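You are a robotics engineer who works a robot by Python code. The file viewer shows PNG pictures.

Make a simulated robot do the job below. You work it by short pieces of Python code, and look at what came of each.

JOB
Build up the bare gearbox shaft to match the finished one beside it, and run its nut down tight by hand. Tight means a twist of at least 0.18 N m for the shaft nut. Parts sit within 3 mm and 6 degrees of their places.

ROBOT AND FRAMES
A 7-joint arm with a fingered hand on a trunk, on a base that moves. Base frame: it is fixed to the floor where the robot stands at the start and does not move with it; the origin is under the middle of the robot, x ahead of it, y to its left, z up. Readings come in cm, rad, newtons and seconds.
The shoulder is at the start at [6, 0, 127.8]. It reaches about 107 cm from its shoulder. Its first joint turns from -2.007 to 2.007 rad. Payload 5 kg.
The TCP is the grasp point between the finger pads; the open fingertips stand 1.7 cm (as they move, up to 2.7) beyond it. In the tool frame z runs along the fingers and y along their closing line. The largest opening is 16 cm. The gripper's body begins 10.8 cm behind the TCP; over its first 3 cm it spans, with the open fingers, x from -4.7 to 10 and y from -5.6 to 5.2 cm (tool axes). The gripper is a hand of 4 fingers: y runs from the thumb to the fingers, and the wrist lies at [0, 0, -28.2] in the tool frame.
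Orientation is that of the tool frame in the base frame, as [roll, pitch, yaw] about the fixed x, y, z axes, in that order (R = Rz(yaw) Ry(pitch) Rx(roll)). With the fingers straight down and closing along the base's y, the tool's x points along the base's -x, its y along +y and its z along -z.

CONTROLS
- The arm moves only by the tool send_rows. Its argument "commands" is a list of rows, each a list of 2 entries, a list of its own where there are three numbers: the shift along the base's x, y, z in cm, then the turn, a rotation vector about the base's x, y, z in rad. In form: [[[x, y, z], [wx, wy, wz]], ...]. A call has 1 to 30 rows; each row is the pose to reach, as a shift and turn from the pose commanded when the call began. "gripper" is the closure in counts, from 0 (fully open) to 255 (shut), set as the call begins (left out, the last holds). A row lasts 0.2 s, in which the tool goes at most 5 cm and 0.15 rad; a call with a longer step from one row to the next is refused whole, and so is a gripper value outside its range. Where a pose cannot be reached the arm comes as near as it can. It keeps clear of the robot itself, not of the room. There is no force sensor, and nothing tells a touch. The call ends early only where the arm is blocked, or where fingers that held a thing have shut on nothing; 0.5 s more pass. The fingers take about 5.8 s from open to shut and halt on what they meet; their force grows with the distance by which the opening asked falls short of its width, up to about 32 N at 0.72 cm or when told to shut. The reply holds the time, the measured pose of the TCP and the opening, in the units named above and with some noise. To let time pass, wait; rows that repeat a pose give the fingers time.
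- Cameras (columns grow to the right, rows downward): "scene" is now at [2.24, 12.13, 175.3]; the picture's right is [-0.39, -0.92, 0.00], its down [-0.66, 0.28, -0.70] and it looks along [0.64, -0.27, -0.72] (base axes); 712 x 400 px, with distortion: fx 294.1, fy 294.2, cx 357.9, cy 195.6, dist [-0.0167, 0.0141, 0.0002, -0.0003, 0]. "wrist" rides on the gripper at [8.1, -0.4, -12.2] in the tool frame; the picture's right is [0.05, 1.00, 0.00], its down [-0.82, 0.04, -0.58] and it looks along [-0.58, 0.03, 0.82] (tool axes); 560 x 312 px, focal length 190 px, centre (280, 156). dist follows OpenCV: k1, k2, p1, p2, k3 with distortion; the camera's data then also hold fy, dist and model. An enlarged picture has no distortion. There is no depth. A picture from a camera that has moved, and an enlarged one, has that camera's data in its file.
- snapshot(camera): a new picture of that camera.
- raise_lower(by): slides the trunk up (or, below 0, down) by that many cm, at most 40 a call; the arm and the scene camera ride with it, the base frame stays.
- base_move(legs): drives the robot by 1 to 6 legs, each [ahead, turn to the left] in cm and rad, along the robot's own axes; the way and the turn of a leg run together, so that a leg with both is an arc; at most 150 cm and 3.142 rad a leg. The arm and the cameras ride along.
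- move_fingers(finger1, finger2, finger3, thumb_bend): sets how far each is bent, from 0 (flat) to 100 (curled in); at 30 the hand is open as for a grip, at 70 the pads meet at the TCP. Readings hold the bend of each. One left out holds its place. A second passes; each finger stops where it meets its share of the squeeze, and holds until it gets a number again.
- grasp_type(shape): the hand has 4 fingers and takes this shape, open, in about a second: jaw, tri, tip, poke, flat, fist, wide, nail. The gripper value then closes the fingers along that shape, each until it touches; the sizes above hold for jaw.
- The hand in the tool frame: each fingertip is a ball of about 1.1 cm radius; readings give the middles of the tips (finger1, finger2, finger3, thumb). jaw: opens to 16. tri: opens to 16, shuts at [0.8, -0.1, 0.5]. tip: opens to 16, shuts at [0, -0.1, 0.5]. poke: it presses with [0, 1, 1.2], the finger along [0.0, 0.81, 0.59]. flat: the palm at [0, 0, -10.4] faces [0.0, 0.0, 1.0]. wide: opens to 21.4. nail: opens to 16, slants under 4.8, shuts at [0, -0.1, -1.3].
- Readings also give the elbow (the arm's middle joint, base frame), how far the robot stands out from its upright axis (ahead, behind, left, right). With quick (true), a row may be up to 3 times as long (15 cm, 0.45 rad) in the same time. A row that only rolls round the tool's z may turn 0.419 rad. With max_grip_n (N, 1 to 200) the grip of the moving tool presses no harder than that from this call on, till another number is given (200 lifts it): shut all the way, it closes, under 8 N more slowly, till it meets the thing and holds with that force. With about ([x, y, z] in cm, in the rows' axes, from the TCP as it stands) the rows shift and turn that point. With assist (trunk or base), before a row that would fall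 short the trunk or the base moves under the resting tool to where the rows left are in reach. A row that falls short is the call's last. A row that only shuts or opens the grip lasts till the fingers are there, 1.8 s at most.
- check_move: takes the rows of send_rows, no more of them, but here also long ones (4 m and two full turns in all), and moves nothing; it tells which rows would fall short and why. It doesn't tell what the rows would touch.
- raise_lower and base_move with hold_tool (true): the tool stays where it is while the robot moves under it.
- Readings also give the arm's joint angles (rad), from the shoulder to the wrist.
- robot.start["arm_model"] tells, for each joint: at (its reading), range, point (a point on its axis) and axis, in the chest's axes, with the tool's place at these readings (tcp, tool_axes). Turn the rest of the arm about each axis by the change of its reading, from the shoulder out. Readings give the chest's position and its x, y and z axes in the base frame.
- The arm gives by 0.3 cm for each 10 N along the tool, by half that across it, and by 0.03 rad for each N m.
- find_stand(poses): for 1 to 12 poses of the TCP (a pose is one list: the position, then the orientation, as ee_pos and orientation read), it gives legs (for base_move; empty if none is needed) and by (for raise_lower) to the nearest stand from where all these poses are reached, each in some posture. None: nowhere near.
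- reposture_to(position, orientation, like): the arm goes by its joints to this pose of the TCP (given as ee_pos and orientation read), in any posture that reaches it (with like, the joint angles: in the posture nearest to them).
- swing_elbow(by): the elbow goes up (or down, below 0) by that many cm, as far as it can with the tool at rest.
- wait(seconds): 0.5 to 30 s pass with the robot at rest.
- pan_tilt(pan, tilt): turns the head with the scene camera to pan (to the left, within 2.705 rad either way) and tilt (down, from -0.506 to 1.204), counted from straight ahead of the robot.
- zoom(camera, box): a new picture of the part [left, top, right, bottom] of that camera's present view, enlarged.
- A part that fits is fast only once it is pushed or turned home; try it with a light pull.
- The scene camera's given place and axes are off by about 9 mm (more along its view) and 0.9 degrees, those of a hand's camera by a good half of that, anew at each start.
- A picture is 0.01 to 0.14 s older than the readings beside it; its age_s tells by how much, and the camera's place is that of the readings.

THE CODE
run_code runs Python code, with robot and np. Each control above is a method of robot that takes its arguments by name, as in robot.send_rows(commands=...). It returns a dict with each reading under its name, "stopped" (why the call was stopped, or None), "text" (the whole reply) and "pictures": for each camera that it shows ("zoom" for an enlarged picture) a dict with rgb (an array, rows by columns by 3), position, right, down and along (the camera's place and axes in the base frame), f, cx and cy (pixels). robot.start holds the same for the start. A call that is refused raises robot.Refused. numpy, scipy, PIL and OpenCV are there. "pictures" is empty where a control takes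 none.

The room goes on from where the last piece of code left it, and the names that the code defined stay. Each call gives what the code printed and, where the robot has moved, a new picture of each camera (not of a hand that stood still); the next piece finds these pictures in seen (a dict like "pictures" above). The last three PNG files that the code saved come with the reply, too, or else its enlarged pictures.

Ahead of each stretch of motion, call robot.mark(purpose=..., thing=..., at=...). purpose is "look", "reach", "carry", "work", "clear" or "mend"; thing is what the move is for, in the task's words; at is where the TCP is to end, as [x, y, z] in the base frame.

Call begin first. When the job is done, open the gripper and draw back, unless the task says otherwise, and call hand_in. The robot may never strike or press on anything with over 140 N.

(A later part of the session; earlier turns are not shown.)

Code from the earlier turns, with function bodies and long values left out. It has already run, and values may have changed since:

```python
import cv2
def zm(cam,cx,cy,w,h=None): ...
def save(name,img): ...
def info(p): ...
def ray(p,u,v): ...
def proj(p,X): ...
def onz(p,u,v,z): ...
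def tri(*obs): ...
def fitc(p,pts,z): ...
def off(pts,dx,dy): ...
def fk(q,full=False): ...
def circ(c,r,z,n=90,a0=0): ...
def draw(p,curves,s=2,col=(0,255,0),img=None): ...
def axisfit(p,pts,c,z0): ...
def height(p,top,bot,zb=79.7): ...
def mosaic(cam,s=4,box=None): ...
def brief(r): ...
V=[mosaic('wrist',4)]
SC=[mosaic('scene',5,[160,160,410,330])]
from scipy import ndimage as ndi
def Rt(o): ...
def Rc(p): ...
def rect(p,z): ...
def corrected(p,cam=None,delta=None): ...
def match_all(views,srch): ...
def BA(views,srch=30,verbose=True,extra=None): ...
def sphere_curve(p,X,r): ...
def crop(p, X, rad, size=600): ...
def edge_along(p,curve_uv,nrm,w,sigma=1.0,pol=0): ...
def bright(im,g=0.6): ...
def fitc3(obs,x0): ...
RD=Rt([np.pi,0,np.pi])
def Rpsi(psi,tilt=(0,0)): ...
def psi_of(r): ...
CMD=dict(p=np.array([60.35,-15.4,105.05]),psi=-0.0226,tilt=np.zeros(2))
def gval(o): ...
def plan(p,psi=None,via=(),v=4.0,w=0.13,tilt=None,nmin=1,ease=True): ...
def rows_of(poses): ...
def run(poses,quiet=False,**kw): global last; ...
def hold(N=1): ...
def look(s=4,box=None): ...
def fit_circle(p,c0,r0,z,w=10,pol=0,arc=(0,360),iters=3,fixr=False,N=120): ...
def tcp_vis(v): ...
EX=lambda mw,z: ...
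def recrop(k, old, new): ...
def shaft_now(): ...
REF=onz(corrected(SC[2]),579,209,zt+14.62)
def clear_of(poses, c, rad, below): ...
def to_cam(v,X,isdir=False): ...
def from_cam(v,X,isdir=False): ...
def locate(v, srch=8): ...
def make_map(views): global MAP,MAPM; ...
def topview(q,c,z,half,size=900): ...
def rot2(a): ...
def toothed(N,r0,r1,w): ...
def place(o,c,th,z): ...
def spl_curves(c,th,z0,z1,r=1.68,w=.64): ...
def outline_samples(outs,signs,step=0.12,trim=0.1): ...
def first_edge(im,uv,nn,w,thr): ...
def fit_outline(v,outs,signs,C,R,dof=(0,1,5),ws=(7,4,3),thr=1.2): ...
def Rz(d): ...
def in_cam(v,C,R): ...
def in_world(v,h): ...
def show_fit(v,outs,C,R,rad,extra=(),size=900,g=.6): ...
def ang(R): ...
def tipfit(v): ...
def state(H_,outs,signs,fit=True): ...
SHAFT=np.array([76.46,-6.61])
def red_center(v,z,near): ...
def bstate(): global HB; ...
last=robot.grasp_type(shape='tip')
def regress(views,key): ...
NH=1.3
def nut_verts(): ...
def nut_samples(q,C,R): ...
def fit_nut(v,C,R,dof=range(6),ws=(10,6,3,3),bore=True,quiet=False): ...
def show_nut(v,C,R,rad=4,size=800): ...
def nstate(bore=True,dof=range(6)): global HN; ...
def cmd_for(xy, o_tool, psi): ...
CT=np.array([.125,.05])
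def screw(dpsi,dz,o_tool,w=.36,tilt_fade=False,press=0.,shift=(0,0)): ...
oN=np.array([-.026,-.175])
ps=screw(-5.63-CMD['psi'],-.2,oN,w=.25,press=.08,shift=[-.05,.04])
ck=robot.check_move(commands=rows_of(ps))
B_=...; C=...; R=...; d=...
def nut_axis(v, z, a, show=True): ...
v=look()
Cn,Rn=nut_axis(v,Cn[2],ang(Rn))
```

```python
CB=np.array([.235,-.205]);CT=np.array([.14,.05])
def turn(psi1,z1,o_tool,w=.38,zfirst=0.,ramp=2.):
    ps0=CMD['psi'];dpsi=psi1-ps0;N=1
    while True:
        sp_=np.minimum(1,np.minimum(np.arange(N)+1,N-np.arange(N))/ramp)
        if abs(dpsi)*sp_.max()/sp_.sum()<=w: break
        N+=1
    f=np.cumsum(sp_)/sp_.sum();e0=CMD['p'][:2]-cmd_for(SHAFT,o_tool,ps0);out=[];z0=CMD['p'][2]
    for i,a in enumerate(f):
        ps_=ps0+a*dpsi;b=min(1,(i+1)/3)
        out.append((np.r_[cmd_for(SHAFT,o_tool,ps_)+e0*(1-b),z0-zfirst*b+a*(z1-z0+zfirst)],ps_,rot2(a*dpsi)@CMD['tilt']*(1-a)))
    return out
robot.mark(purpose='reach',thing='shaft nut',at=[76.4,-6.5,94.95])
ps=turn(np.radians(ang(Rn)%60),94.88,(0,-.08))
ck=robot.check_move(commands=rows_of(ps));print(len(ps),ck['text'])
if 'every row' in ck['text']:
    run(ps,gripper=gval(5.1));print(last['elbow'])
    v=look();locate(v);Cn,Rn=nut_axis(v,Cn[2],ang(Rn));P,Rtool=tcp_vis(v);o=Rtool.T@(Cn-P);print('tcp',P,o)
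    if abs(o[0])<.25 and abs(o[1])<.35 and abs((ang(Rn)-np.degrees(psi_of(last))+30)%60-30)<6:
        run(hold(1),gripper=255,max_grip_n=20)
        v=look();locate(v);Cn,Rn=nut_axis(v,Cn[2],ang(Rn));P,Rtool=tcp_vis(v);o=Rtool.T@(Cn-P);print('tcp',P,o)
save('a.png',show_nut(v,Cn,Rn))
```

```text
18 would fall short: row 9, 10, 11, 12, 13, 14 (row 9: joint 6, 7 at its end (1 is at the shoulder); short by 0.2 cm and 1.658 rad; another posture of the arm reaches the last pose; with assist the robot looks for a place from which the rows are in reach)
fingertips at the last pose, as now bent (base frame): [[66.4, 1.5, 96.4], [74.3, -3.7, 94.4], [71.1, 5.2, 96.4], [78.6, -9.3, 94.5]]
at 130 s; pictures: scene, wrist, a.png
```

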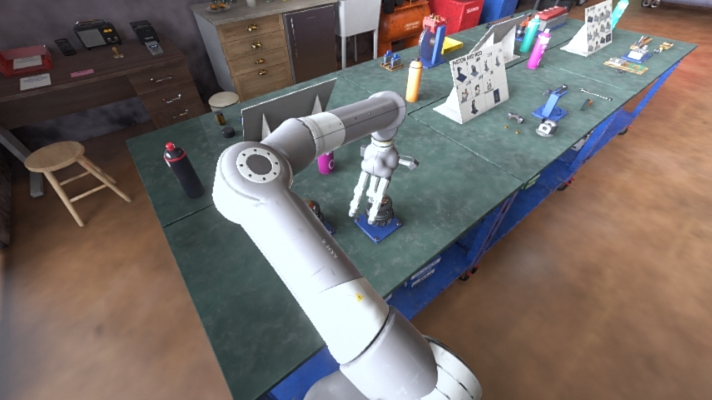

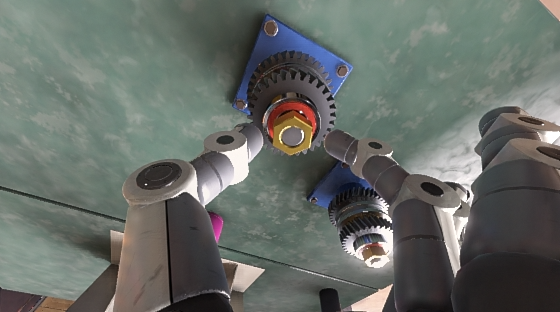

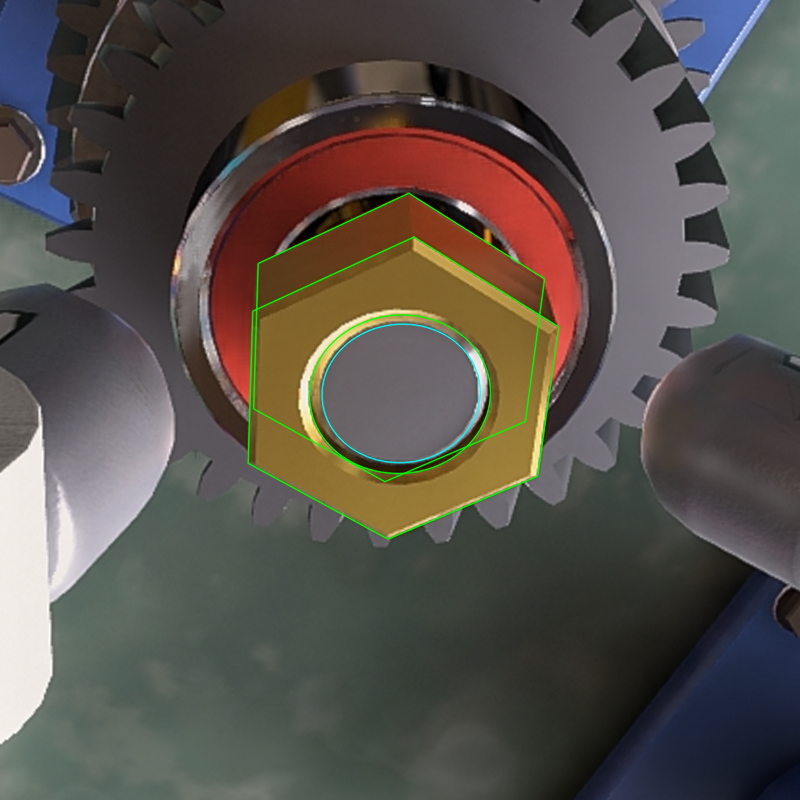

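```python
_rows_old=rows_of
def rows_of(poses):
    rows=_rows_old(poses)
    for row,(p,ps_,tl) in zip(rows,poses):
        dp=ps_-CMD['psi']
        if np.allclose(rot2(dp)@CMD['tilt'],tl,atol=1e-6): row[1]=[0.,0.,float(dp)]
    return rows
def turn(psi1,z1,o_tool,w=.38,zfirst=0.,ramp=2.):
    ps0=CMD['psi'];dpsi=psi1-ps0;N=1
    while True:
        sp_=np.minimum(1,np.minimum(np.arange(N)+1,N-np.arange(N))/ramp)
        if abs(dpsi)*sp_.max()/sp_.sum()<=w: break
        N+=1
    f=np.cumsum(sp_)/sp_.sum();e0=CMD['p'][:2]-cmd_for(SHAFT,o_tool,ps0);out=[];z0=CMD['p'][2]
    for i,a in enumerate(f):
        ps_=ps0+a*dpsi;b=min(1,(i+1)/min(3,N))
        out.append((np.r_[cmd_for(SHAFT,o_tool,ps_)+e0*(1-b),z0-zfirst*b+a*(z1-z0+zfirst)],ps_,rot2(a*dpsi)@CMD['tilt']))
    return out
def nlook():
    global v,Cn,Rn,o,P
    v=look();locate(v);Cn,Rn=nut_axis(v,Cn[2],ang(Rn));P,Rtool=tcp_vis(v);o=Rtool.T@(Cn-P)
    rel=(ang(Rn)-np.degrees(psi_of(last))+30)%60-30;print('tcp',P,'nut in tool',o,'rel angle',round(rel,2));return rel
ps=turn(np.radians(ang(Rn)%60),94.88,(0,-.08))
ck=robot.check_move(commands=rows_of(ps));print(len(ps),ck['text'])
if 'every row' in ck['text']:
    run(ps,gripper=gval(5.1));print(last['elbow'])
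    rel=nlook()
    if abs(o[0])<.25 and abs(o[1])<.35 and abs(rel)<6:
        run(hold(1),gripper=255,max_grip_n=20);nlook()
save('a.png',show_nut(v,Cn,Rn))
```

```text
18 every row is in reach
fingertips at the last pose, as now bent (base frame): [[66.4, 1.6, 96.2], [74.3, -3.7, 94.3], [71.1, 5.2, 96.1], [78.6, -9.3, 94.6]]
t 134.2 cmd [76.317 -6.295 94.88 ] 0.662 ee [76.47, -6.43, 94.94] [-3.121, -0.012, -2.472] psi 0.67 open 5.07
  tips [[3.0, 12.53, -1.46], [0.04, 3.67, 0.64], [-2.94, 12.54, -1.51], [0.08, -3.81, 0.37]] bend [1.0, 57.0, 1.0, 57.0] 
  q [0.433, 0.524, 0.094, 1.717, -0.368, 1.044, -2.84] chest z 112.8
[44.68, 5.38, 144.38]
locate 288 0.0055 [ 0.072 -0.121  0.167] [-1.411 -1.029  0.303]
nut 131 / 134 med px 0.21 C [76.445 -6.647 94.851] axis [0. 0. 1.] ang 37.9
tcp [76.339 -6.578 94.926] nut in tool [-0.041 -0.119  0.077] rel angle -0.47
t 136.1 cmd [76.317 -6.295 94.88 ] 0.662 ee [76.45, -6.42, 94.89] [-3.122, -0.013, -2.483] psi 0.659 open 2.62
  tips [[3.05, 10.92, -0.13], [-0.01, 2.19, 0.57], [-2.94, 10.95, -0.32], [-0.02, -2.48, 0.33]] bend [15.0, 65.0, 16.0, 63.0] 
  q [0.433, 0.524, 0.093, 1.717, -0.365, 1.044, -2.834] chest z 112.8
locate 333 0.005 [ 0.078 -0.102 -0.001] [ 0.493 -0.165 -0.592]
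nut 110 / 134 med px 0.27 C [76.447 -6.646 94.846] axis [0. 0. 1.] ang 37.95
tcp [76.322 -6.57  94.873] nut in tool [-0.052 -0.136  0.029] rel angle 0.22
at 136 s; pictures: scene, wrist, a.png
```

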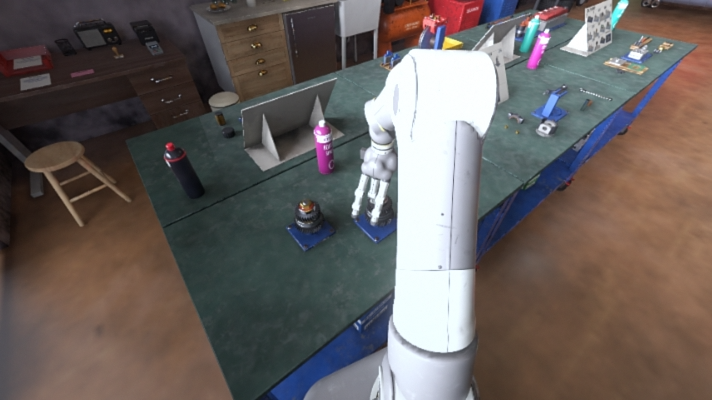

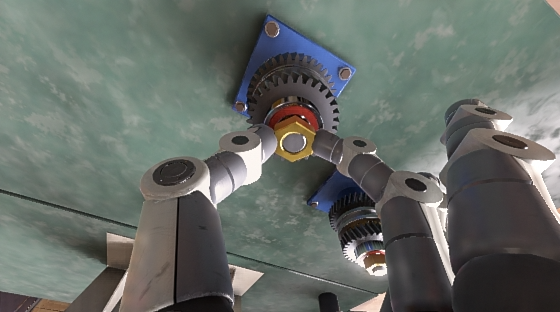

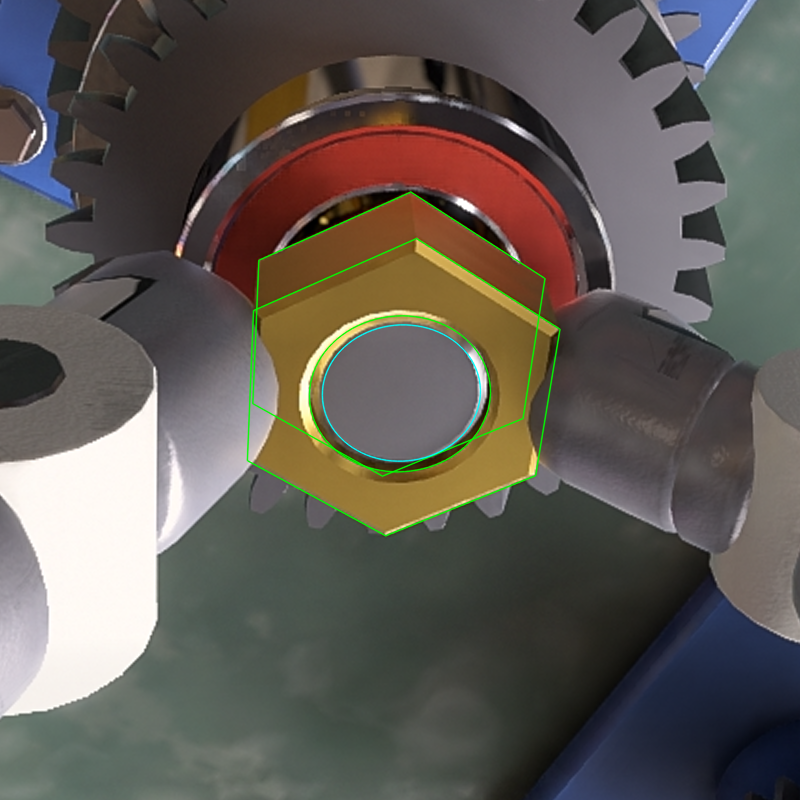

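```python
robot.mark(purpose='work',thing='shaft nut',at=[76.4,-6.5,94.7])
oN=(-.04,-.11)
ps=turn(CMD['psi']-np.pi,94.71,oN,w=.26,zfirst=.08)
ck=robot.check_move(commands=rows_of(ps));print(len(ps),ck['text'])
if 'every row' in ck['text']:
    run(ps);Cn[2]-=.1;nlook()
save('a.png',show_nut(v,Cn,Rn))
```

```text
14 every row is in reach
fingertips at the last pose, as now bent (base frame): [[85.3, -13.4, 94.8], [77.6, -8.4, 94.1], [80.6, -17.1, 94.9], [74.7, -4.7, 94.5]]
t 139.3 cmd [76.183 -6.514 94.71 ] -2.479 ee [76.38, -6.59, 94.84] [-3.13, -0.016, 0.657] psi -2.485 open 2.56
  tips [[3.01, 9.5, 0.4], [-0.01, 2.19, 0.57], [-3.04, 9.45, 0.5], [-0.02, -2.48, 0.33]] bend [27.0, 64.0, 27.0, 63.0] 
  q [-0.094, 0.62, -0.641, 1.702, 0.143, 1.145, -0.141] chest z 112.73
locate 121 0.0053 [0.052 0.176 0.011] [-0.33   0.218  1.043]
nut 113 / 134 med px 0.28 C [76.492 -6.596 94.754] axis [0. 0. 1.] ang 38.27
tcp [76.621 -6.677 94.798] nut in tool [-0.052 -0.142  0.044] rel angle 0.63
at 139 s; pictures: scene, wrist, a.png
```

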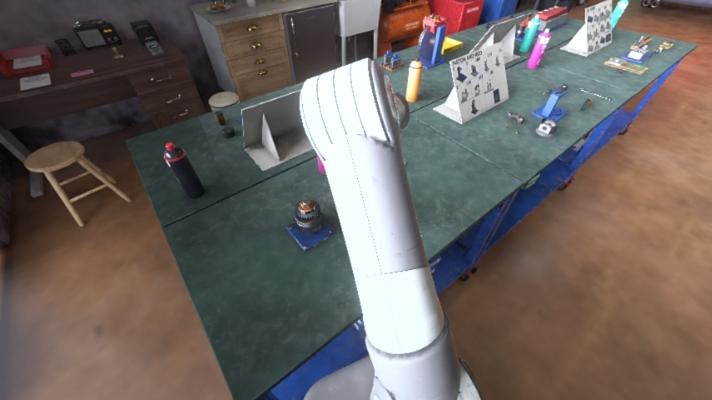

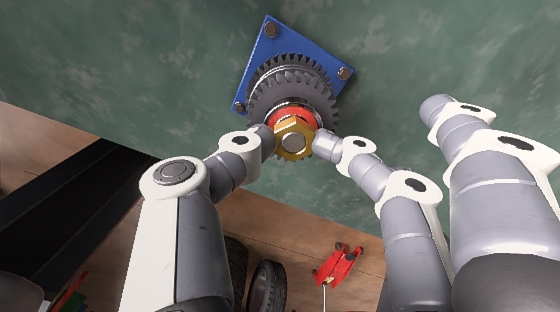

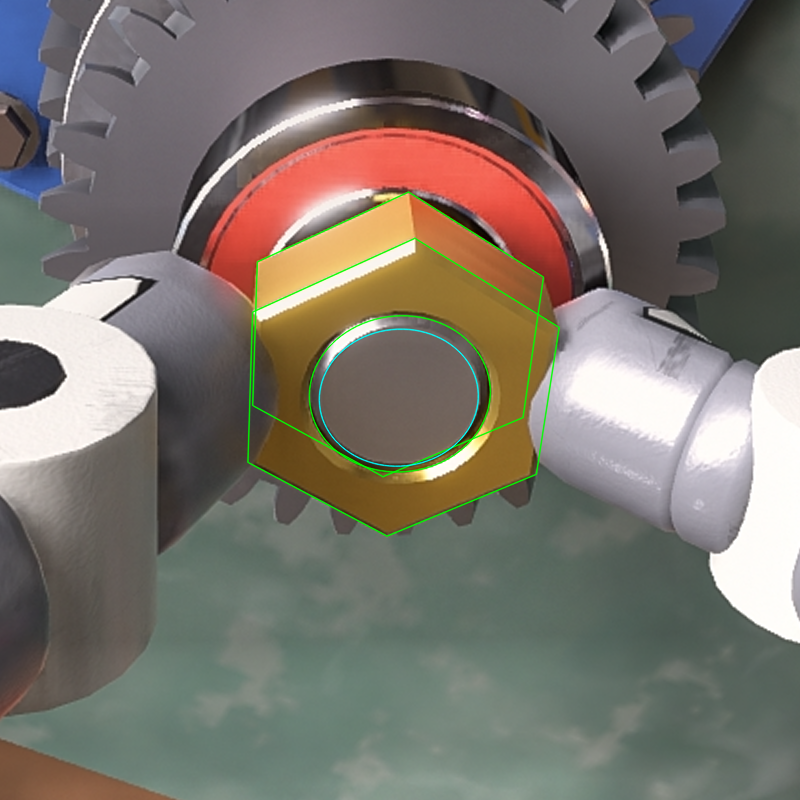

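```python
def go(ps,**kw):
    ck=robot.check_move(commands=rows_of(ps))
    assert 'every row' in ck['text'],ck['text']
    r=run(ps,quiet=True,**kw);assert not r['stopped']
    print('t',r['time'],'ee',r['ee_pos'],'psi err',round((psi_of(r)-CMD['psi']+np.pi)%(2*np.pi)-np.pi,3),'open',r['opening'],'q',r['joint angles'])
def regrip(z,force=20,psi_hi=.75):
    robot.mark(purpose='reach',thing='shaft nut',at=[76.4,-6.5,z])
    run(hold(1),gripper=gval(5.0),quiet=True);assert last['opening']>4.4
    nlook()
    a=np.radians(ang(Rn)%60);a=a-np.pi/3*np.ceil((a-psi_hi)/(np.pi/3))
    go(turn(a,z,(0,-.1)))
    rel=nlook();assert abs(o[0])<.25 and abs(o[1])<.35 and abs(rel)<6
    run(hold(1),gripper=255,max_grip_n=force,quiet=True);print('pinch',last['opening'],last['fingertips'][1],last['fingertips'][3])
go(turn(CMD['psi']-np.pi,94.64,oN,w=.3));Cn[2]-=.08;nlook()
regrip(94.88)
save('a.png',show_nut(v,Cn,Rn))
```

```text
t 142.0 ee [76.37, -6.34, 94.66] psi err -0.005 open 2.55 q [-0.508, 1.11, -1.408, 1.716, 0.642, 1.604, 2.438]
locate 338 0.0051 [ 0.095 -0.087 -0.027] [-0.839 -0.75   1.766]
nut 112 / 134 med px 0.28 C [76.447 -6.645 94.694] axis [0. 0. 1.] ang 38.06
tcp [76.32  -6.554 94.729] nut in tool [-0.045 -0.149  0.037] rel angle 0.38
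locate 340 0.0053 [ 0.076 -0.059 -0.021] [-0.989 -1.477  0.531]
nut 134 / 134 med px 0.25 C [76.443 -6.647 94.704] axis [0. 0. 1.] ang 38.1
tcp [76.312 -6.542 94.725] nut in tool [-0.039 -0.163  0.024] rel angle 0.14
t 147.6 ee [76.4, -6.43, 95.04] psi err 0.002 open 5.02 q [0.433, 0.524, 0.096, 1.714, -0.372, 1.052, -2.838]
locate 341 0.0053 [ 0.102 -0.033 -0.032] [ 0.55   0.555 -1.067]
nut 131 / 131 med px 0.21 C [76.443 -6.65  94.707] axis [0. 0. 1.] ang 38.12
tcp [76.359 -6.504 95.005] nut in tool [ 0.019 -0.161  0.301] rel angle -0.07
pinch 2.56 [0.09, 2.24, 0.63] [-0.02, -2.48, 0.42]
at 149 s; pictures: scene, wrist, a.png
```

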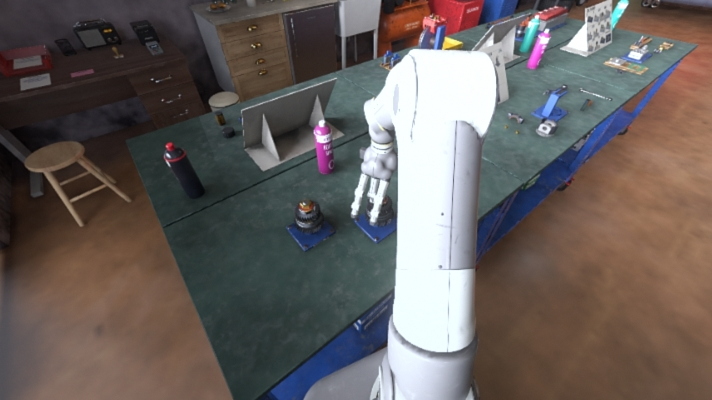

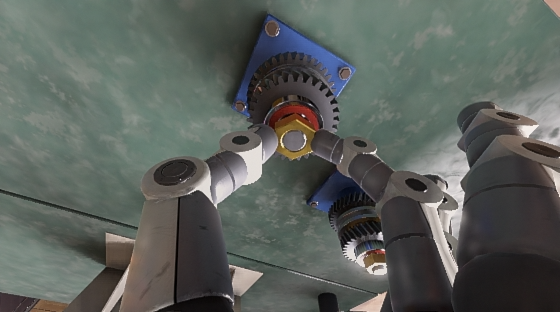

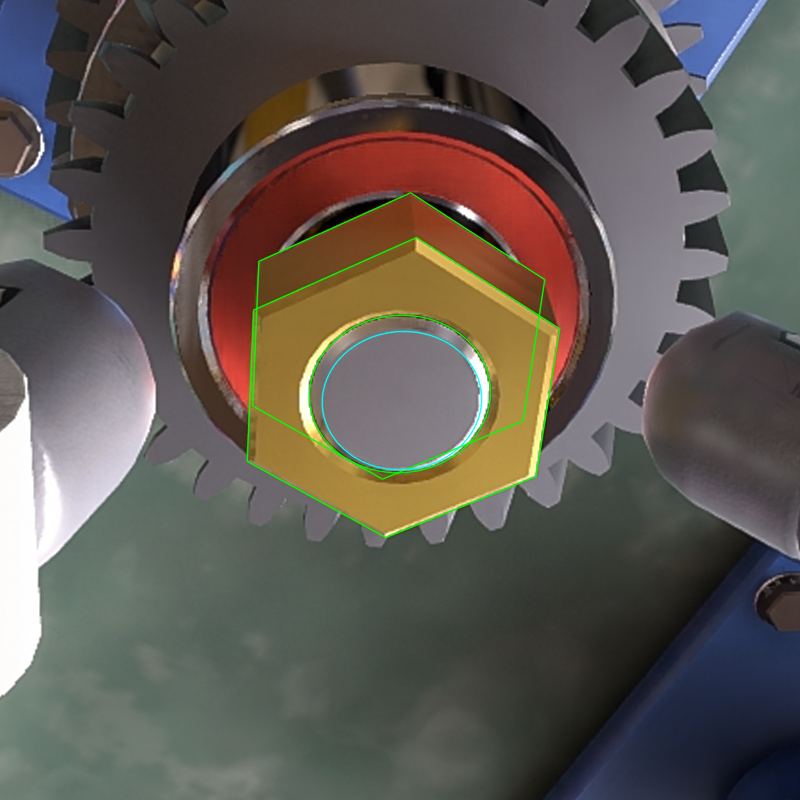

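```python
vv=V[-1];kr=[crop(corrected(vv),[REF[0],REF[1],93.5],3.2,700),crop(corrected(SC[2]),[REF[0],REF[1],93.5],3.2,700)]
save('b.png',np.hstack([k['rgb'] for k in kr]))
robot.mark(purpose='work',thing='shaft nut',at=[76.4,-6.5,94.7])
oN=(-.01,-.13)
go(turn(CMD['psi']-2*np.pi,CMD['p'][2]-.16,oN,w=.33));Cn[2]-=.15;nlook()
save('a.png',show_nut(v,Cn,Rn))
```

```text
t 153.9 ee [76.38, -6.44, 94.74] psi err -0.004 open 2.49 q [-0.511, 1.107, -1.41, 1.719, 0.646, 1.602, 2.431]
locate 331 0.0061 [ 0.114 -0.095 -0.066] [-0.72   1.328  0.698]
nut 105 / 131 med px 0.27 C [76.449 -6.644 94.537] axis [0. 0. 1.] ang 38.56
tcp [76.37  -6.519 94.807] nut in tool [ 0.012 -0.142  0.273] rel angle 0.71
at 154 s; pictures: scene, wrist, b.png, a.png
```

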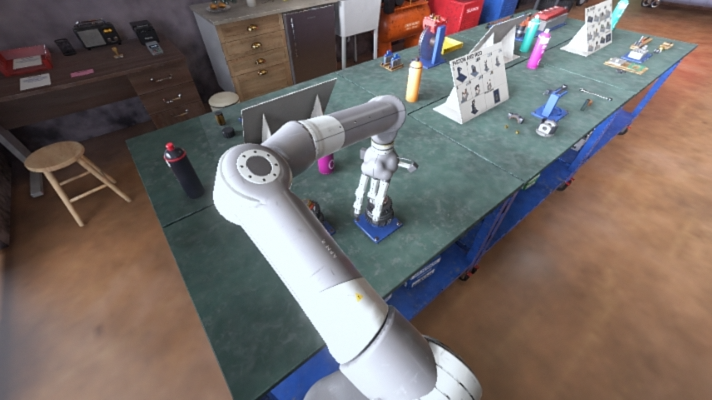

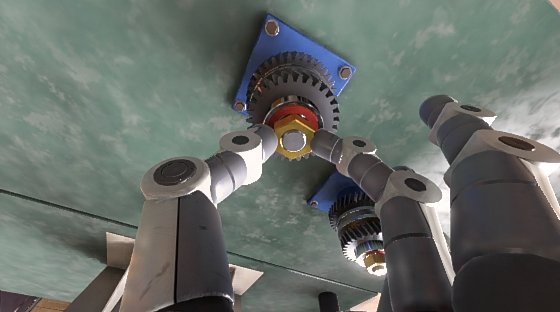

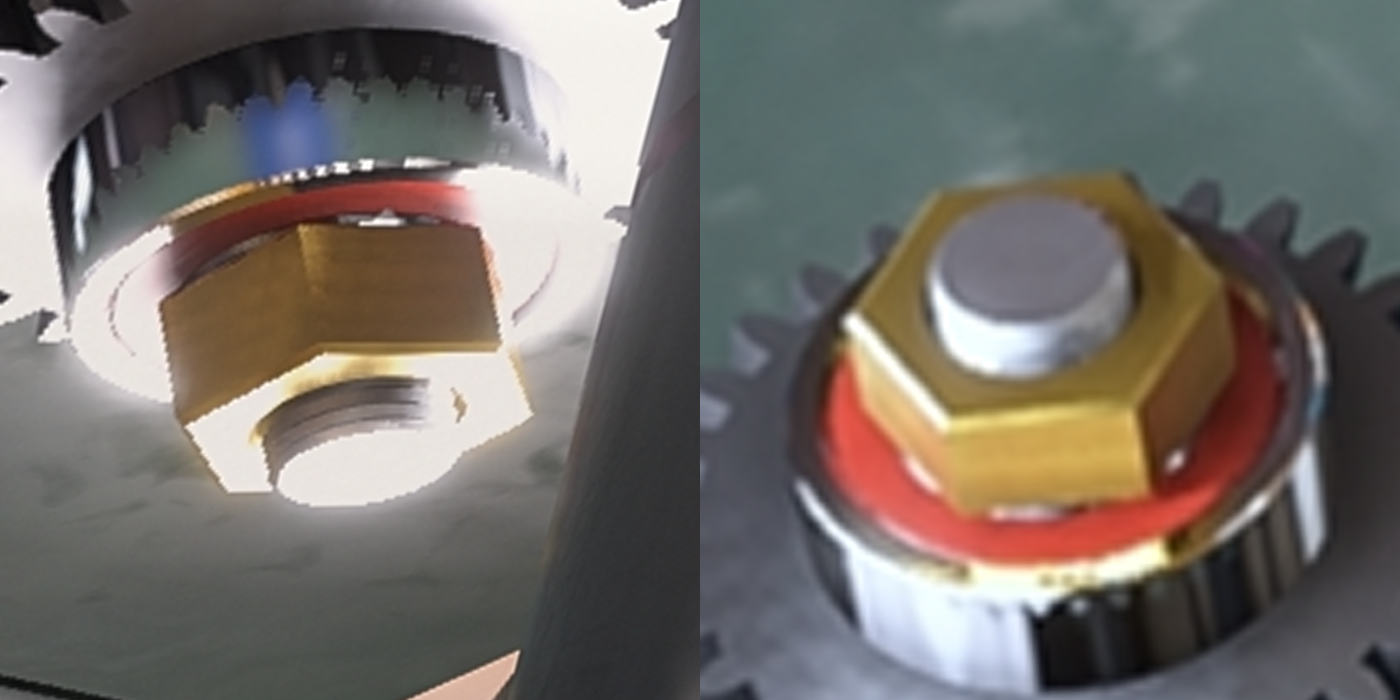

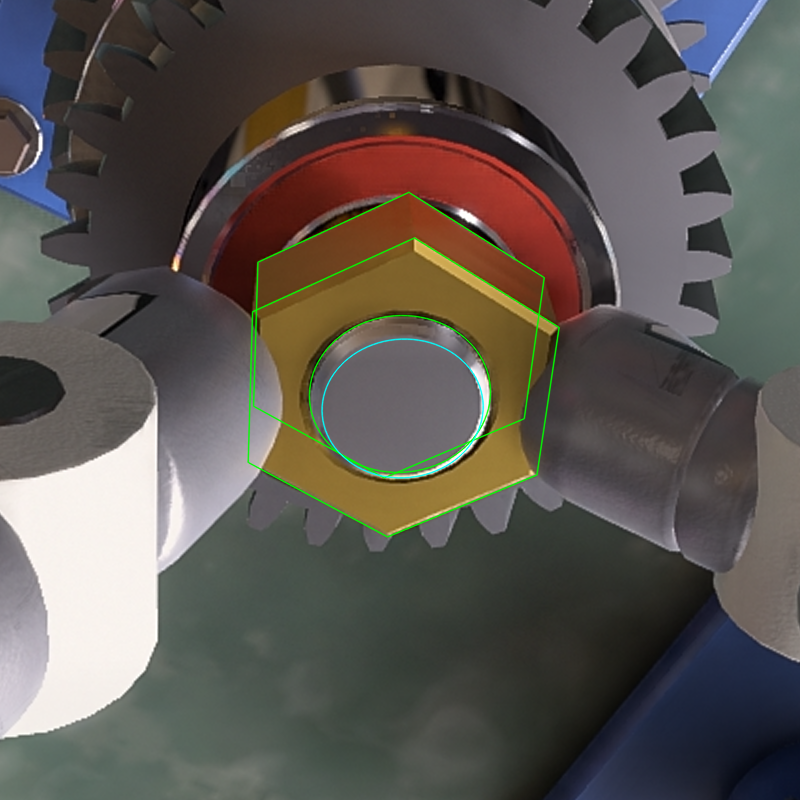

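```python
for z in (94.72,94.68):
    regrip(z)
    robot.mark(purpose='work',thing='shaft nut',at=[76.4,-6.5,z-.15])
    z0=Cn[2]
    go(turn(CMD['psi']-2*np.pi,z-.15,oN,w=.33));Cn[2]-=.15;rel=nlook()
    if abs(rel)>3 or z0-Cn[2]<.1: print('not following');break
save('a.png',show_nut(v,Cn,Rn))
```

```text
locate 335 0.0049 [ 0.058 -0.003  0.002] [-0.3   -0.57  -0.417]
nut 131 / 131 med px 0.2 C [76.442 -6.652 94.556] axis [0. 0. 1.] ang 38.41
tcp [76.326 -6.48  94.836] nut in tool [ 0.011 -0.202  0.284] rel angle 0.33
t 159.3 ee [76.4, -6.45, 94.72] psi err 0.007 open 4.93 q [0.426, 0.527, 0.082, 1.712, -0.354, 1.049, -2.861]
locate 336 0.0057 [ 0.233 -0.09  -0.022] [-0.216  1.542  0.634]
nut 131 / 131 med px 0.22 C [76.443 -6.65  94.56 ] axis [0. 0. 1.] ang 38.4
tcp [76.394 -6.519 94.799] nut in tool [ 0.041 -0.129  0.241] rel angle -0.42
pinch 2.63 [0.03, 2.25, 0.59] [0.02, -2.52, 0.41]
t 166.3 ee [76.53, -6.4, 94.52] psi err -0.006 open 2.54 q [-0.504, 1.093, -1.391, 1.716, 0.634, 1.587, 2.442]
locate 331 0.0054 [ 0.096 -0.091 -0.026] [-0.46   0.304  0.634]
nut 105 / 131 med px 0.21 C [76.454 -6.642 94.39 ] axis [0. 0. 1.] ang 38.81
tcp [76.36  -6.526 94.618] nut in tool [-0.005 -0.146  0.23 ] rel angle 0.73
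locate 339 0.0054 [0.219 0.027 0.033] [-1.143  0.011  0.96 ]
nut 129 / 133 med px 0.17 C [76.451 -6.643 94.398] axis [0. 0. 1.] ang 38.75
tcp [76.326 -6.438 94.572] nut in tool [ 0.028 -0.236  0.178] rel angle 0.33
t 172.5 ee [76.43, -6.34, 94.7] psi err 0.004 open 4.91 q [0.429, 0.524, 0.091, 1.721, -0.361, 1.037, -2.85]
locate 340 0.0053 [0.084 0.037 0.029] [ 0.264 -0.554  1.111]
nut 128 / 130 med px 0.17 C [76.452 -6.64  94.398] axis [0. 0. 1.] ang 38.8
tcp [76.344 -6.495 94.751] nut in tool [ 0.004 -0.173  0.357] rel angle -0.2
pinch 2.6 [0.05, 2.16, 0.64] [0.01, -2.5, 0.39]
t 178.8 ee [76.39, -6.32, 94.55] psi err 0.005 open 2.55 q [-0.508, 1.089, -1.389, 1.723, 0.639, 1.573, 2.431]
locate 193 0.0056 [ 0.125 -0.086  0.127] [-0.487 -2.022  1.513]
nut 104 / 131 med px 0.19 C [76.448 -6.635 94.248] axis [0. 0. 1.] ang 44.5
tcp [76.305 -6.489 94.618] nut in tool [-0.023 -0.197  0.374] rel angle 5.45
not following
at 179 s; pictures: scene, wrist, a.png
```

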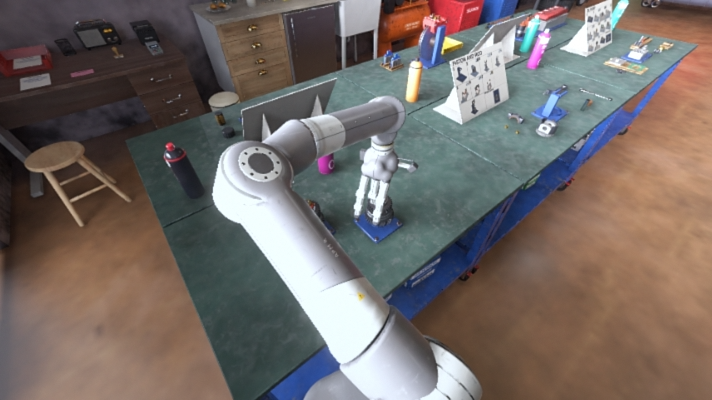

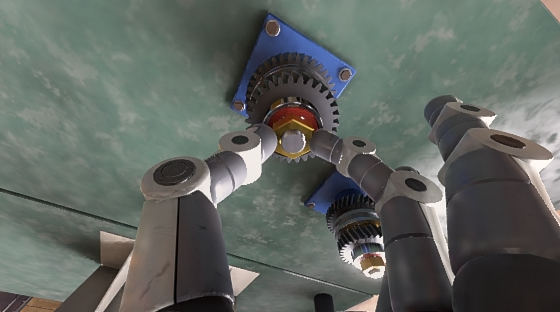

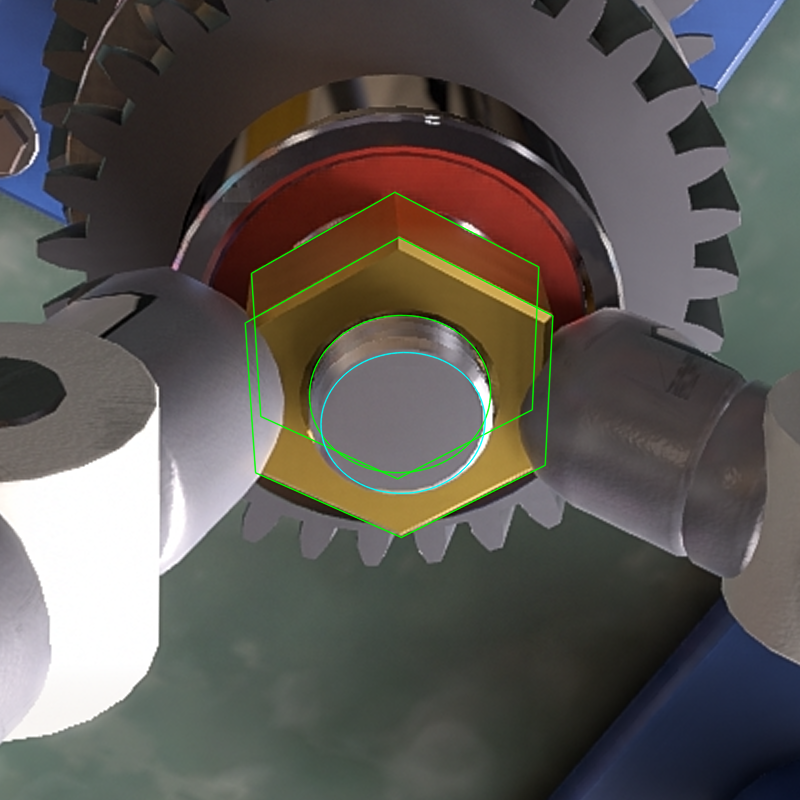

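```python
def true_psi(v):
    M_=tcp_vis(v)[1]@RD.T;return np.arctan2(M_[1,0],M_[0,0])
for w in V[-12:]: print(round(w['cmd']['psi'],3),w['r']['opening'],round((true_psi(w)-w['cmd']['psi']+np.pi)%(2*np.pi)-np.pi,4))
robot.mark(purpose='work',thing='shaft nut',at=[76.4,-6.5,94.55])
a0=ang(Rn)
go(hold(2)+turn(CMD['psi']-np.radians(12),CMD['p'][2],oN,w=.06),gripper=255,max_grip_n=32)
def nlook2():
    global v,Cn,Rn,o,P
    v=look();locate(v);q=corrected(v);best=None
    im=cv2.GaussianBlur(q['rgb'].astype(np.float32),(0,0),1.2);Y=np.clip(np.minimum(im[...,0]-im[...,2],1.6*(im[...,1]-im[...,2]))/(im.sum(2)/3+25),0,.55)
    sc_=[]
    for a in range(0,60,2):
        Pp,nn=nut_samples(q,np.r_[SHAFT,Cn[2]],Rz(a));Pp,nn=Pp[:-44],nn[:-44];uv=proj(q,np.r_[SHAFT,Cn[2]]+Pp@Rz(a).T)-.5
        f_=lambda u:ndi.map_coordinates(Y,[u[:,1],u[:,0]],order=1)
        sc_.append((f_(uv-4*nn)-f_(uv+4*nn)).mean())
    Cn,Rn=nut_axis(v,Cn[2],2*int(np.argmax(sc_)));P,Rtool=tcp_vis(v);o=Rtool.T@(Cn-P)
    rel=(ang(Rn)-np.degrees(true_psi(v))+30)%60-30
    print('tcp',P,'nut in tool',o,'rel angle',round(rel,2),'wind-up',round((true_psi(v)-CMD['psi']+np.pi)%(2*np.pi)-np.pi,4));return rel
nlook2();print(last['fingertips'],[l for l in last['text'].split('\n') if 'allow' in l])
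save('a.png',show_nut(v,Cn,Rn))
```

```text
0.662 2.62 -0.0001
-2.479 2.56 -0.0027
-5.621 2.55 -0.0049
-5.621 5.02 -0.0009
0.665 5.02 0.0015
-5.618 2.49 -0.0028
-5.618 4.91 0.0006
0.67 4.93 0.0076
-5.613 2.54 -0.0036
-5.613 4.91 0.0018
0.676 4.91 0.0045
-5.607 2.55 0.0071
t 180.6 ee [76.35, -6.46, 94.6] psi err 0.015 open 2.55 q [-0.513, 1.133, -1.426, 1.717, 0.654, 1.623, 2.594]
locate 366 0.0051 [0.184 0.001 0.062] [-0.134  1.479  4.202]
nut 101 / 132 med px 0.2 C [76.455 -6.628 94.233] axis [0. 0. 1.] ang 37.92
tcp [76.32  -6.51  94.608] nut in tool [-0.068 -0.16   0.377] rel angle 10.09 wind-up 0.0188
[[2.97, 9.36, 0.42], [0.05, 2.16, 0.64], [-2.98, 9.58, 0.33], [0.01, -2.5, 0.39]] ["joints allow a turn about the tool's z of: [1.222, -6.283]"]
at 181 s; pictures: scene, wrist, a.png
```

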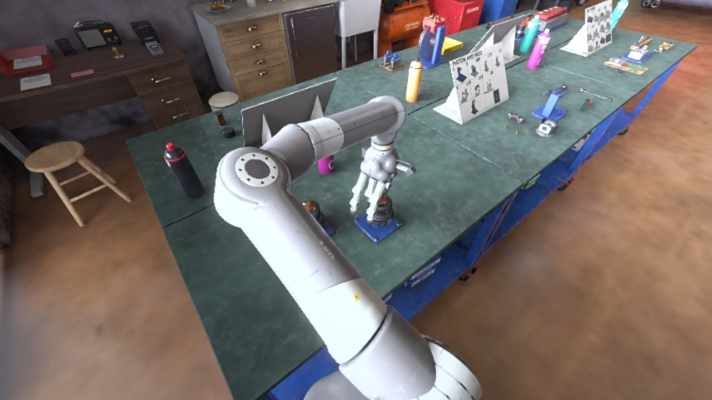

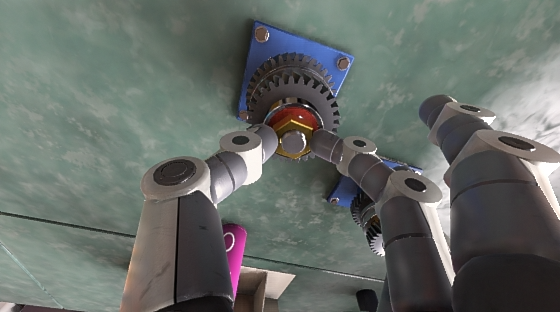

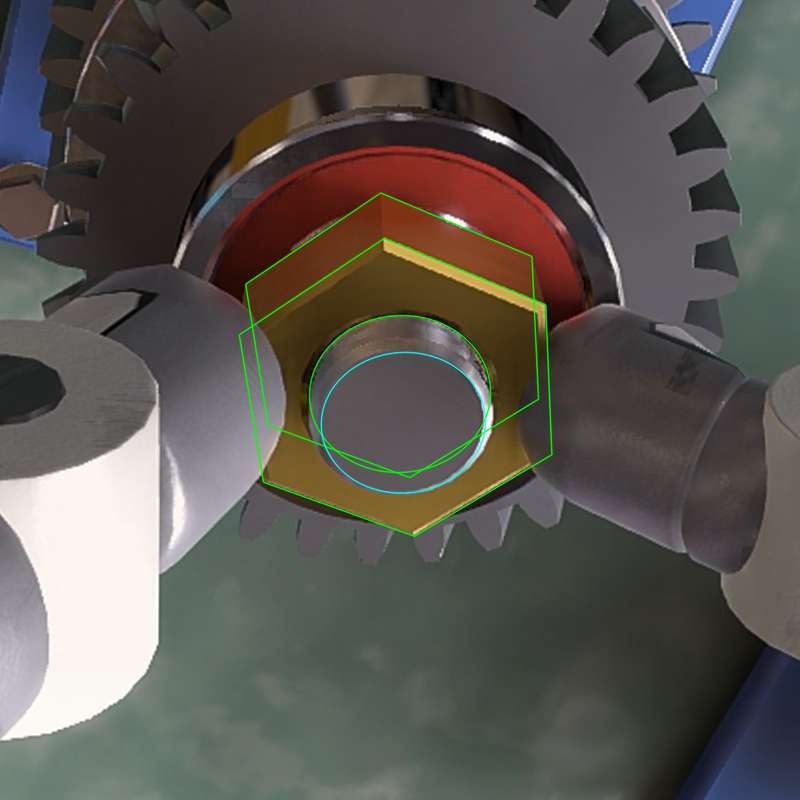

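```python
go(turn(CMD['psi']-np.radians(9),CMD['p'][2],oN,w=.05))
nlook2();print(last['fingertips'])
save('a.png',show_nut(v,Cn,Rn))
# the sample's nut, for comparison
rt,e=tri((kr[1],1035-700,257),(kr[0],367,467));print('sample tip',rt,e)
for a_,b_ in [((kr[0],326,352),1),((kr[0],503,350),1),((kr[1],950-700,425),1),((kr[1],1138-700,412),1)]:
    zz=np.linspace(93.6,94.7,111);rr=np.array([np.linalg.norm(onz(*a_,z)[:2]-rt[:2]) for z in zz]);print('sample nut top',round(zz[np.argmin(abs(rr-1.732))]+.08,2))
```

```text
t 182.0 ee [76.37, -6.59, 94.84] psi err 0.021 open 2.51 q [-0.52, 1.166, -1.461, 1.714, 0.66, 1.663, 2.721]
locate 375 0.0044 [ 0.056 -0.123 -0.055] [ 0.567 -1.     0.648]
nut 99 / 129 med px 0.27 C [76.456 -6.627 94.226] axis [0. 0. 1.] ang 37.75
tcp [76.274 -6.537 94.817] nut in tool [-0.151 -0.128  0.592] rel angle 18.72 wind-up 0.0224
[[2.97, 9.36, 0.42], [-0.03, 2.27, 0.64], [-2.98, 9.58, 0.33], [0.07, -2.41, 0.26]]
sample tip [83.333 15.561 94.685] [0.012 0.012]
sample nut top 94.35
sample nut top 94.33
sample nut top 94.29
sample nut top 94.23
at 182 s; pictures: scene, wrist, a.png
```

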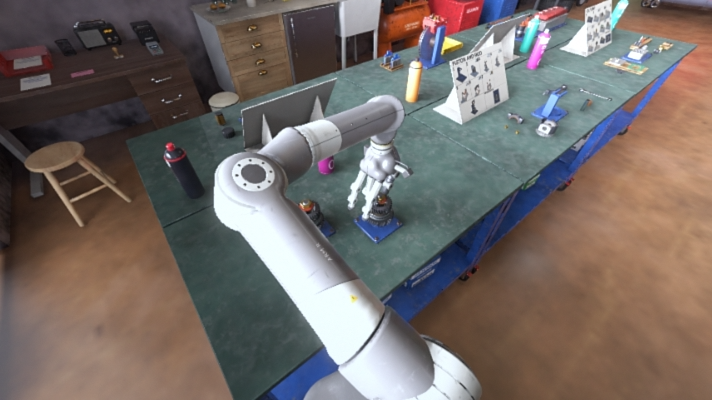

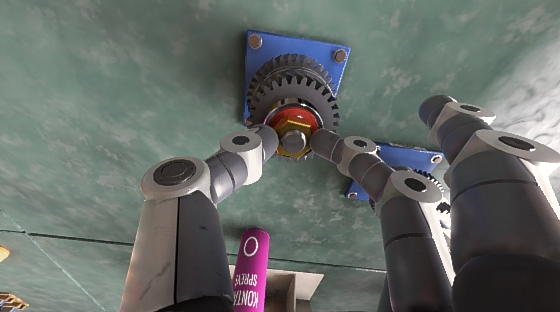

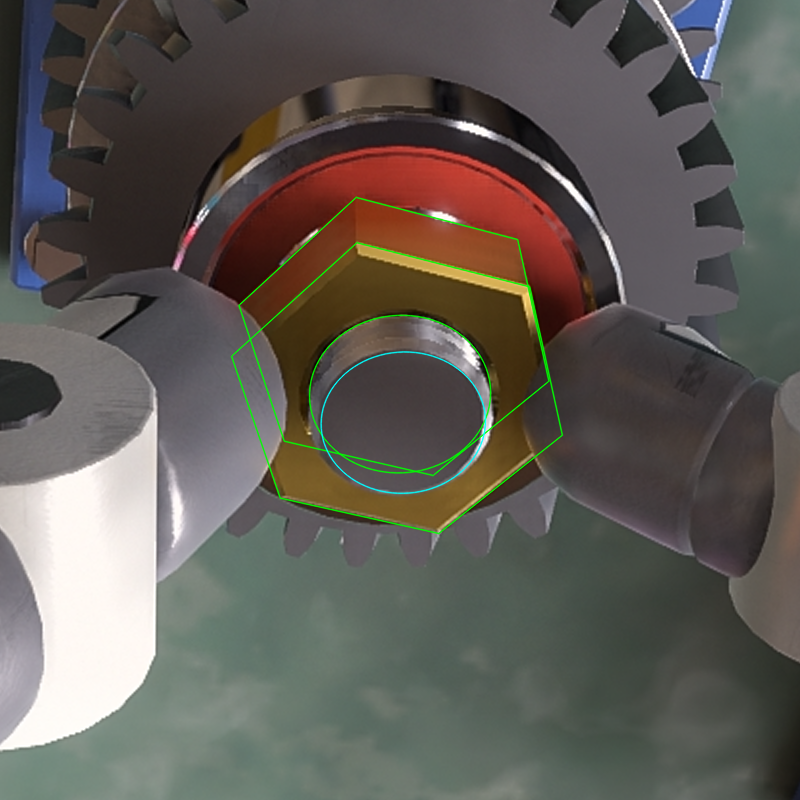

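```python
robot.mark(purpose='clear',thing='shaft nut',at=[64,-16,108])
run(hold(1),gripper=gval(7.5));nlook2()
im1=show_nut(v,Cn,Rn,size=700)
ps=plan([64,-16,108],CMD['psi']+.6,via=[[*CMD['p'][:2],104]],v=3.5,tilt=[0,0])
ck=robot.check_move(commands=rows_of(ps));print(len(ps),ck['text'])
save('a.png',im1)
```

```text
t 183.4 cmd [76.324 -6.289 94.53 ] -5.973 ee [76.42, -6.36, 94.52] [-3.125, -0.014, -2.832] psi 0.31 open 7.57
  tips [[3.05, 12.4, -1.42], [0.04, 4.82, 0.59], [-2.95, 12.55, -1.49], [-0.04, -5.09, 0.43]] bend [2.0, 51.0, 1.0, 51.0] 
  q [-0.515, 1.169, -1.457, 1.71, 0.661, 1.674, 2.737] chest z 112.71
locate 387 0.0056 [ 0.1   -0.054 -0.026] [ 0.674 -0.824  0.136]
nut 129 / 130 med px 0.21 C [76.451 -6.627 94.236] axis [0. 0. 1.] ang 38.01
tcp [76.327 -6.406 94.566] nut in tool [-0.055 -0.242  0.333] rel angle 20.3 wind-up -0.0006
8 every row is in reach
fingertips at the last pose, as now bent (base frame): [[52.5, -10.9, 109.5], [60.3, -13.2, 107.5], [56.1, -6.1, 109.6], [68.1, -19.2, 107.7]]
at 183 s; pictures: scene, wrist, a.png
```

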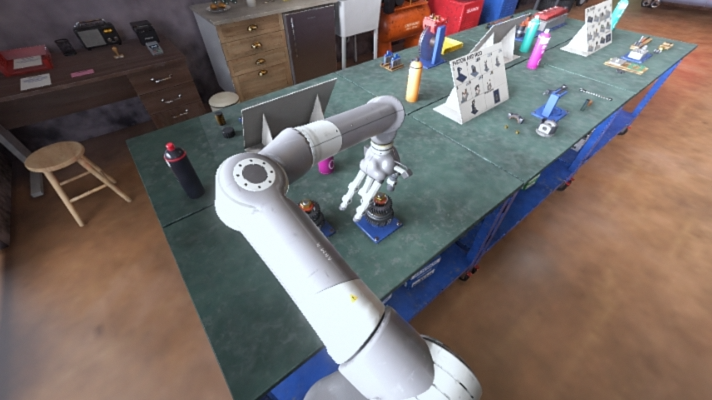

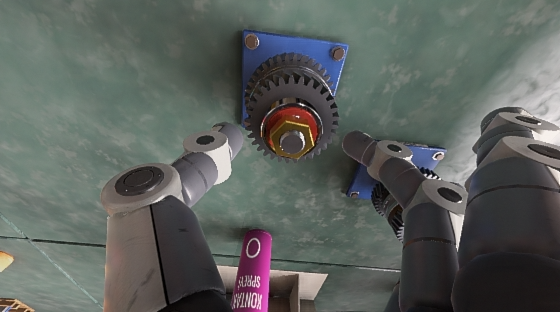

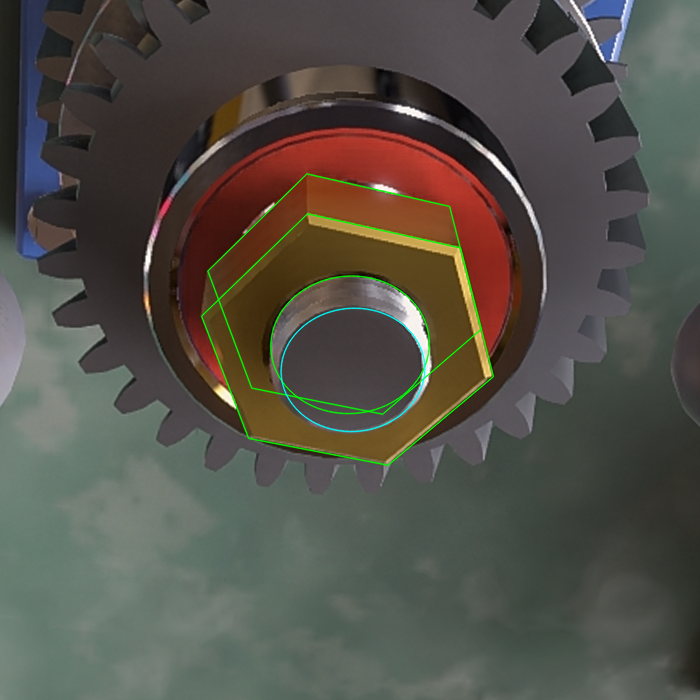

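```python
robot.mark(purpose='clear',thing='shaft nut',at=[65,-17,107])
go(plan([65,-17,107],via=[[*CMD['p'][:2],104]],v=2.6,tilt=[0,0]),gripper=0)
v=look();locate(v)
s_=mosaic('scene',5,[230,170,460,300]);s_['cam']='scene';locate(s_,14)
def levels(c): return [circ(c,r_,z) for r_,z in ((4.96,86.25),(4.26,88.86),(4.1,91.44),(2.5,92.8),(.8,94.68))]
ims=[]
for w,c_ in ((s_,SHAFT),(SC[2],rt[:2])):
    k=crop(corrected(w),[*c_,89],7.5,700);ims.append(draw(k,levels(c_),s=1))
save('a.png',np.hstack(ims))
ims=[]
for w,c_ in ((v,SHAFT),(V[9],rt[:2])):
    k=crop(corrected(w),[*c_,89.5],7.5,700);ims.append(draw(dict(k,rgb=bright(k['rgb'],.8)),levels(c_),s=1))
save('b.png',np.hstack(ims))
```

```text
t 185.9 ee [65.09, -17.09, 107.06] psi err 0.001 open 16.0 q [-0.342, 0.885, -1.553, 1.728, 0.347, 1.756, 2.496]
locate 599 0.005 [ 0.111 -0.077 -0.009] [-0.878 -1.109 -0.439]
locate 251 0.0055 [ 0.014 -0.032  0.051] [ 0.197  0.241 -0.232]
at 186 s; pictures: scene, wrist, a.png, b.png
```

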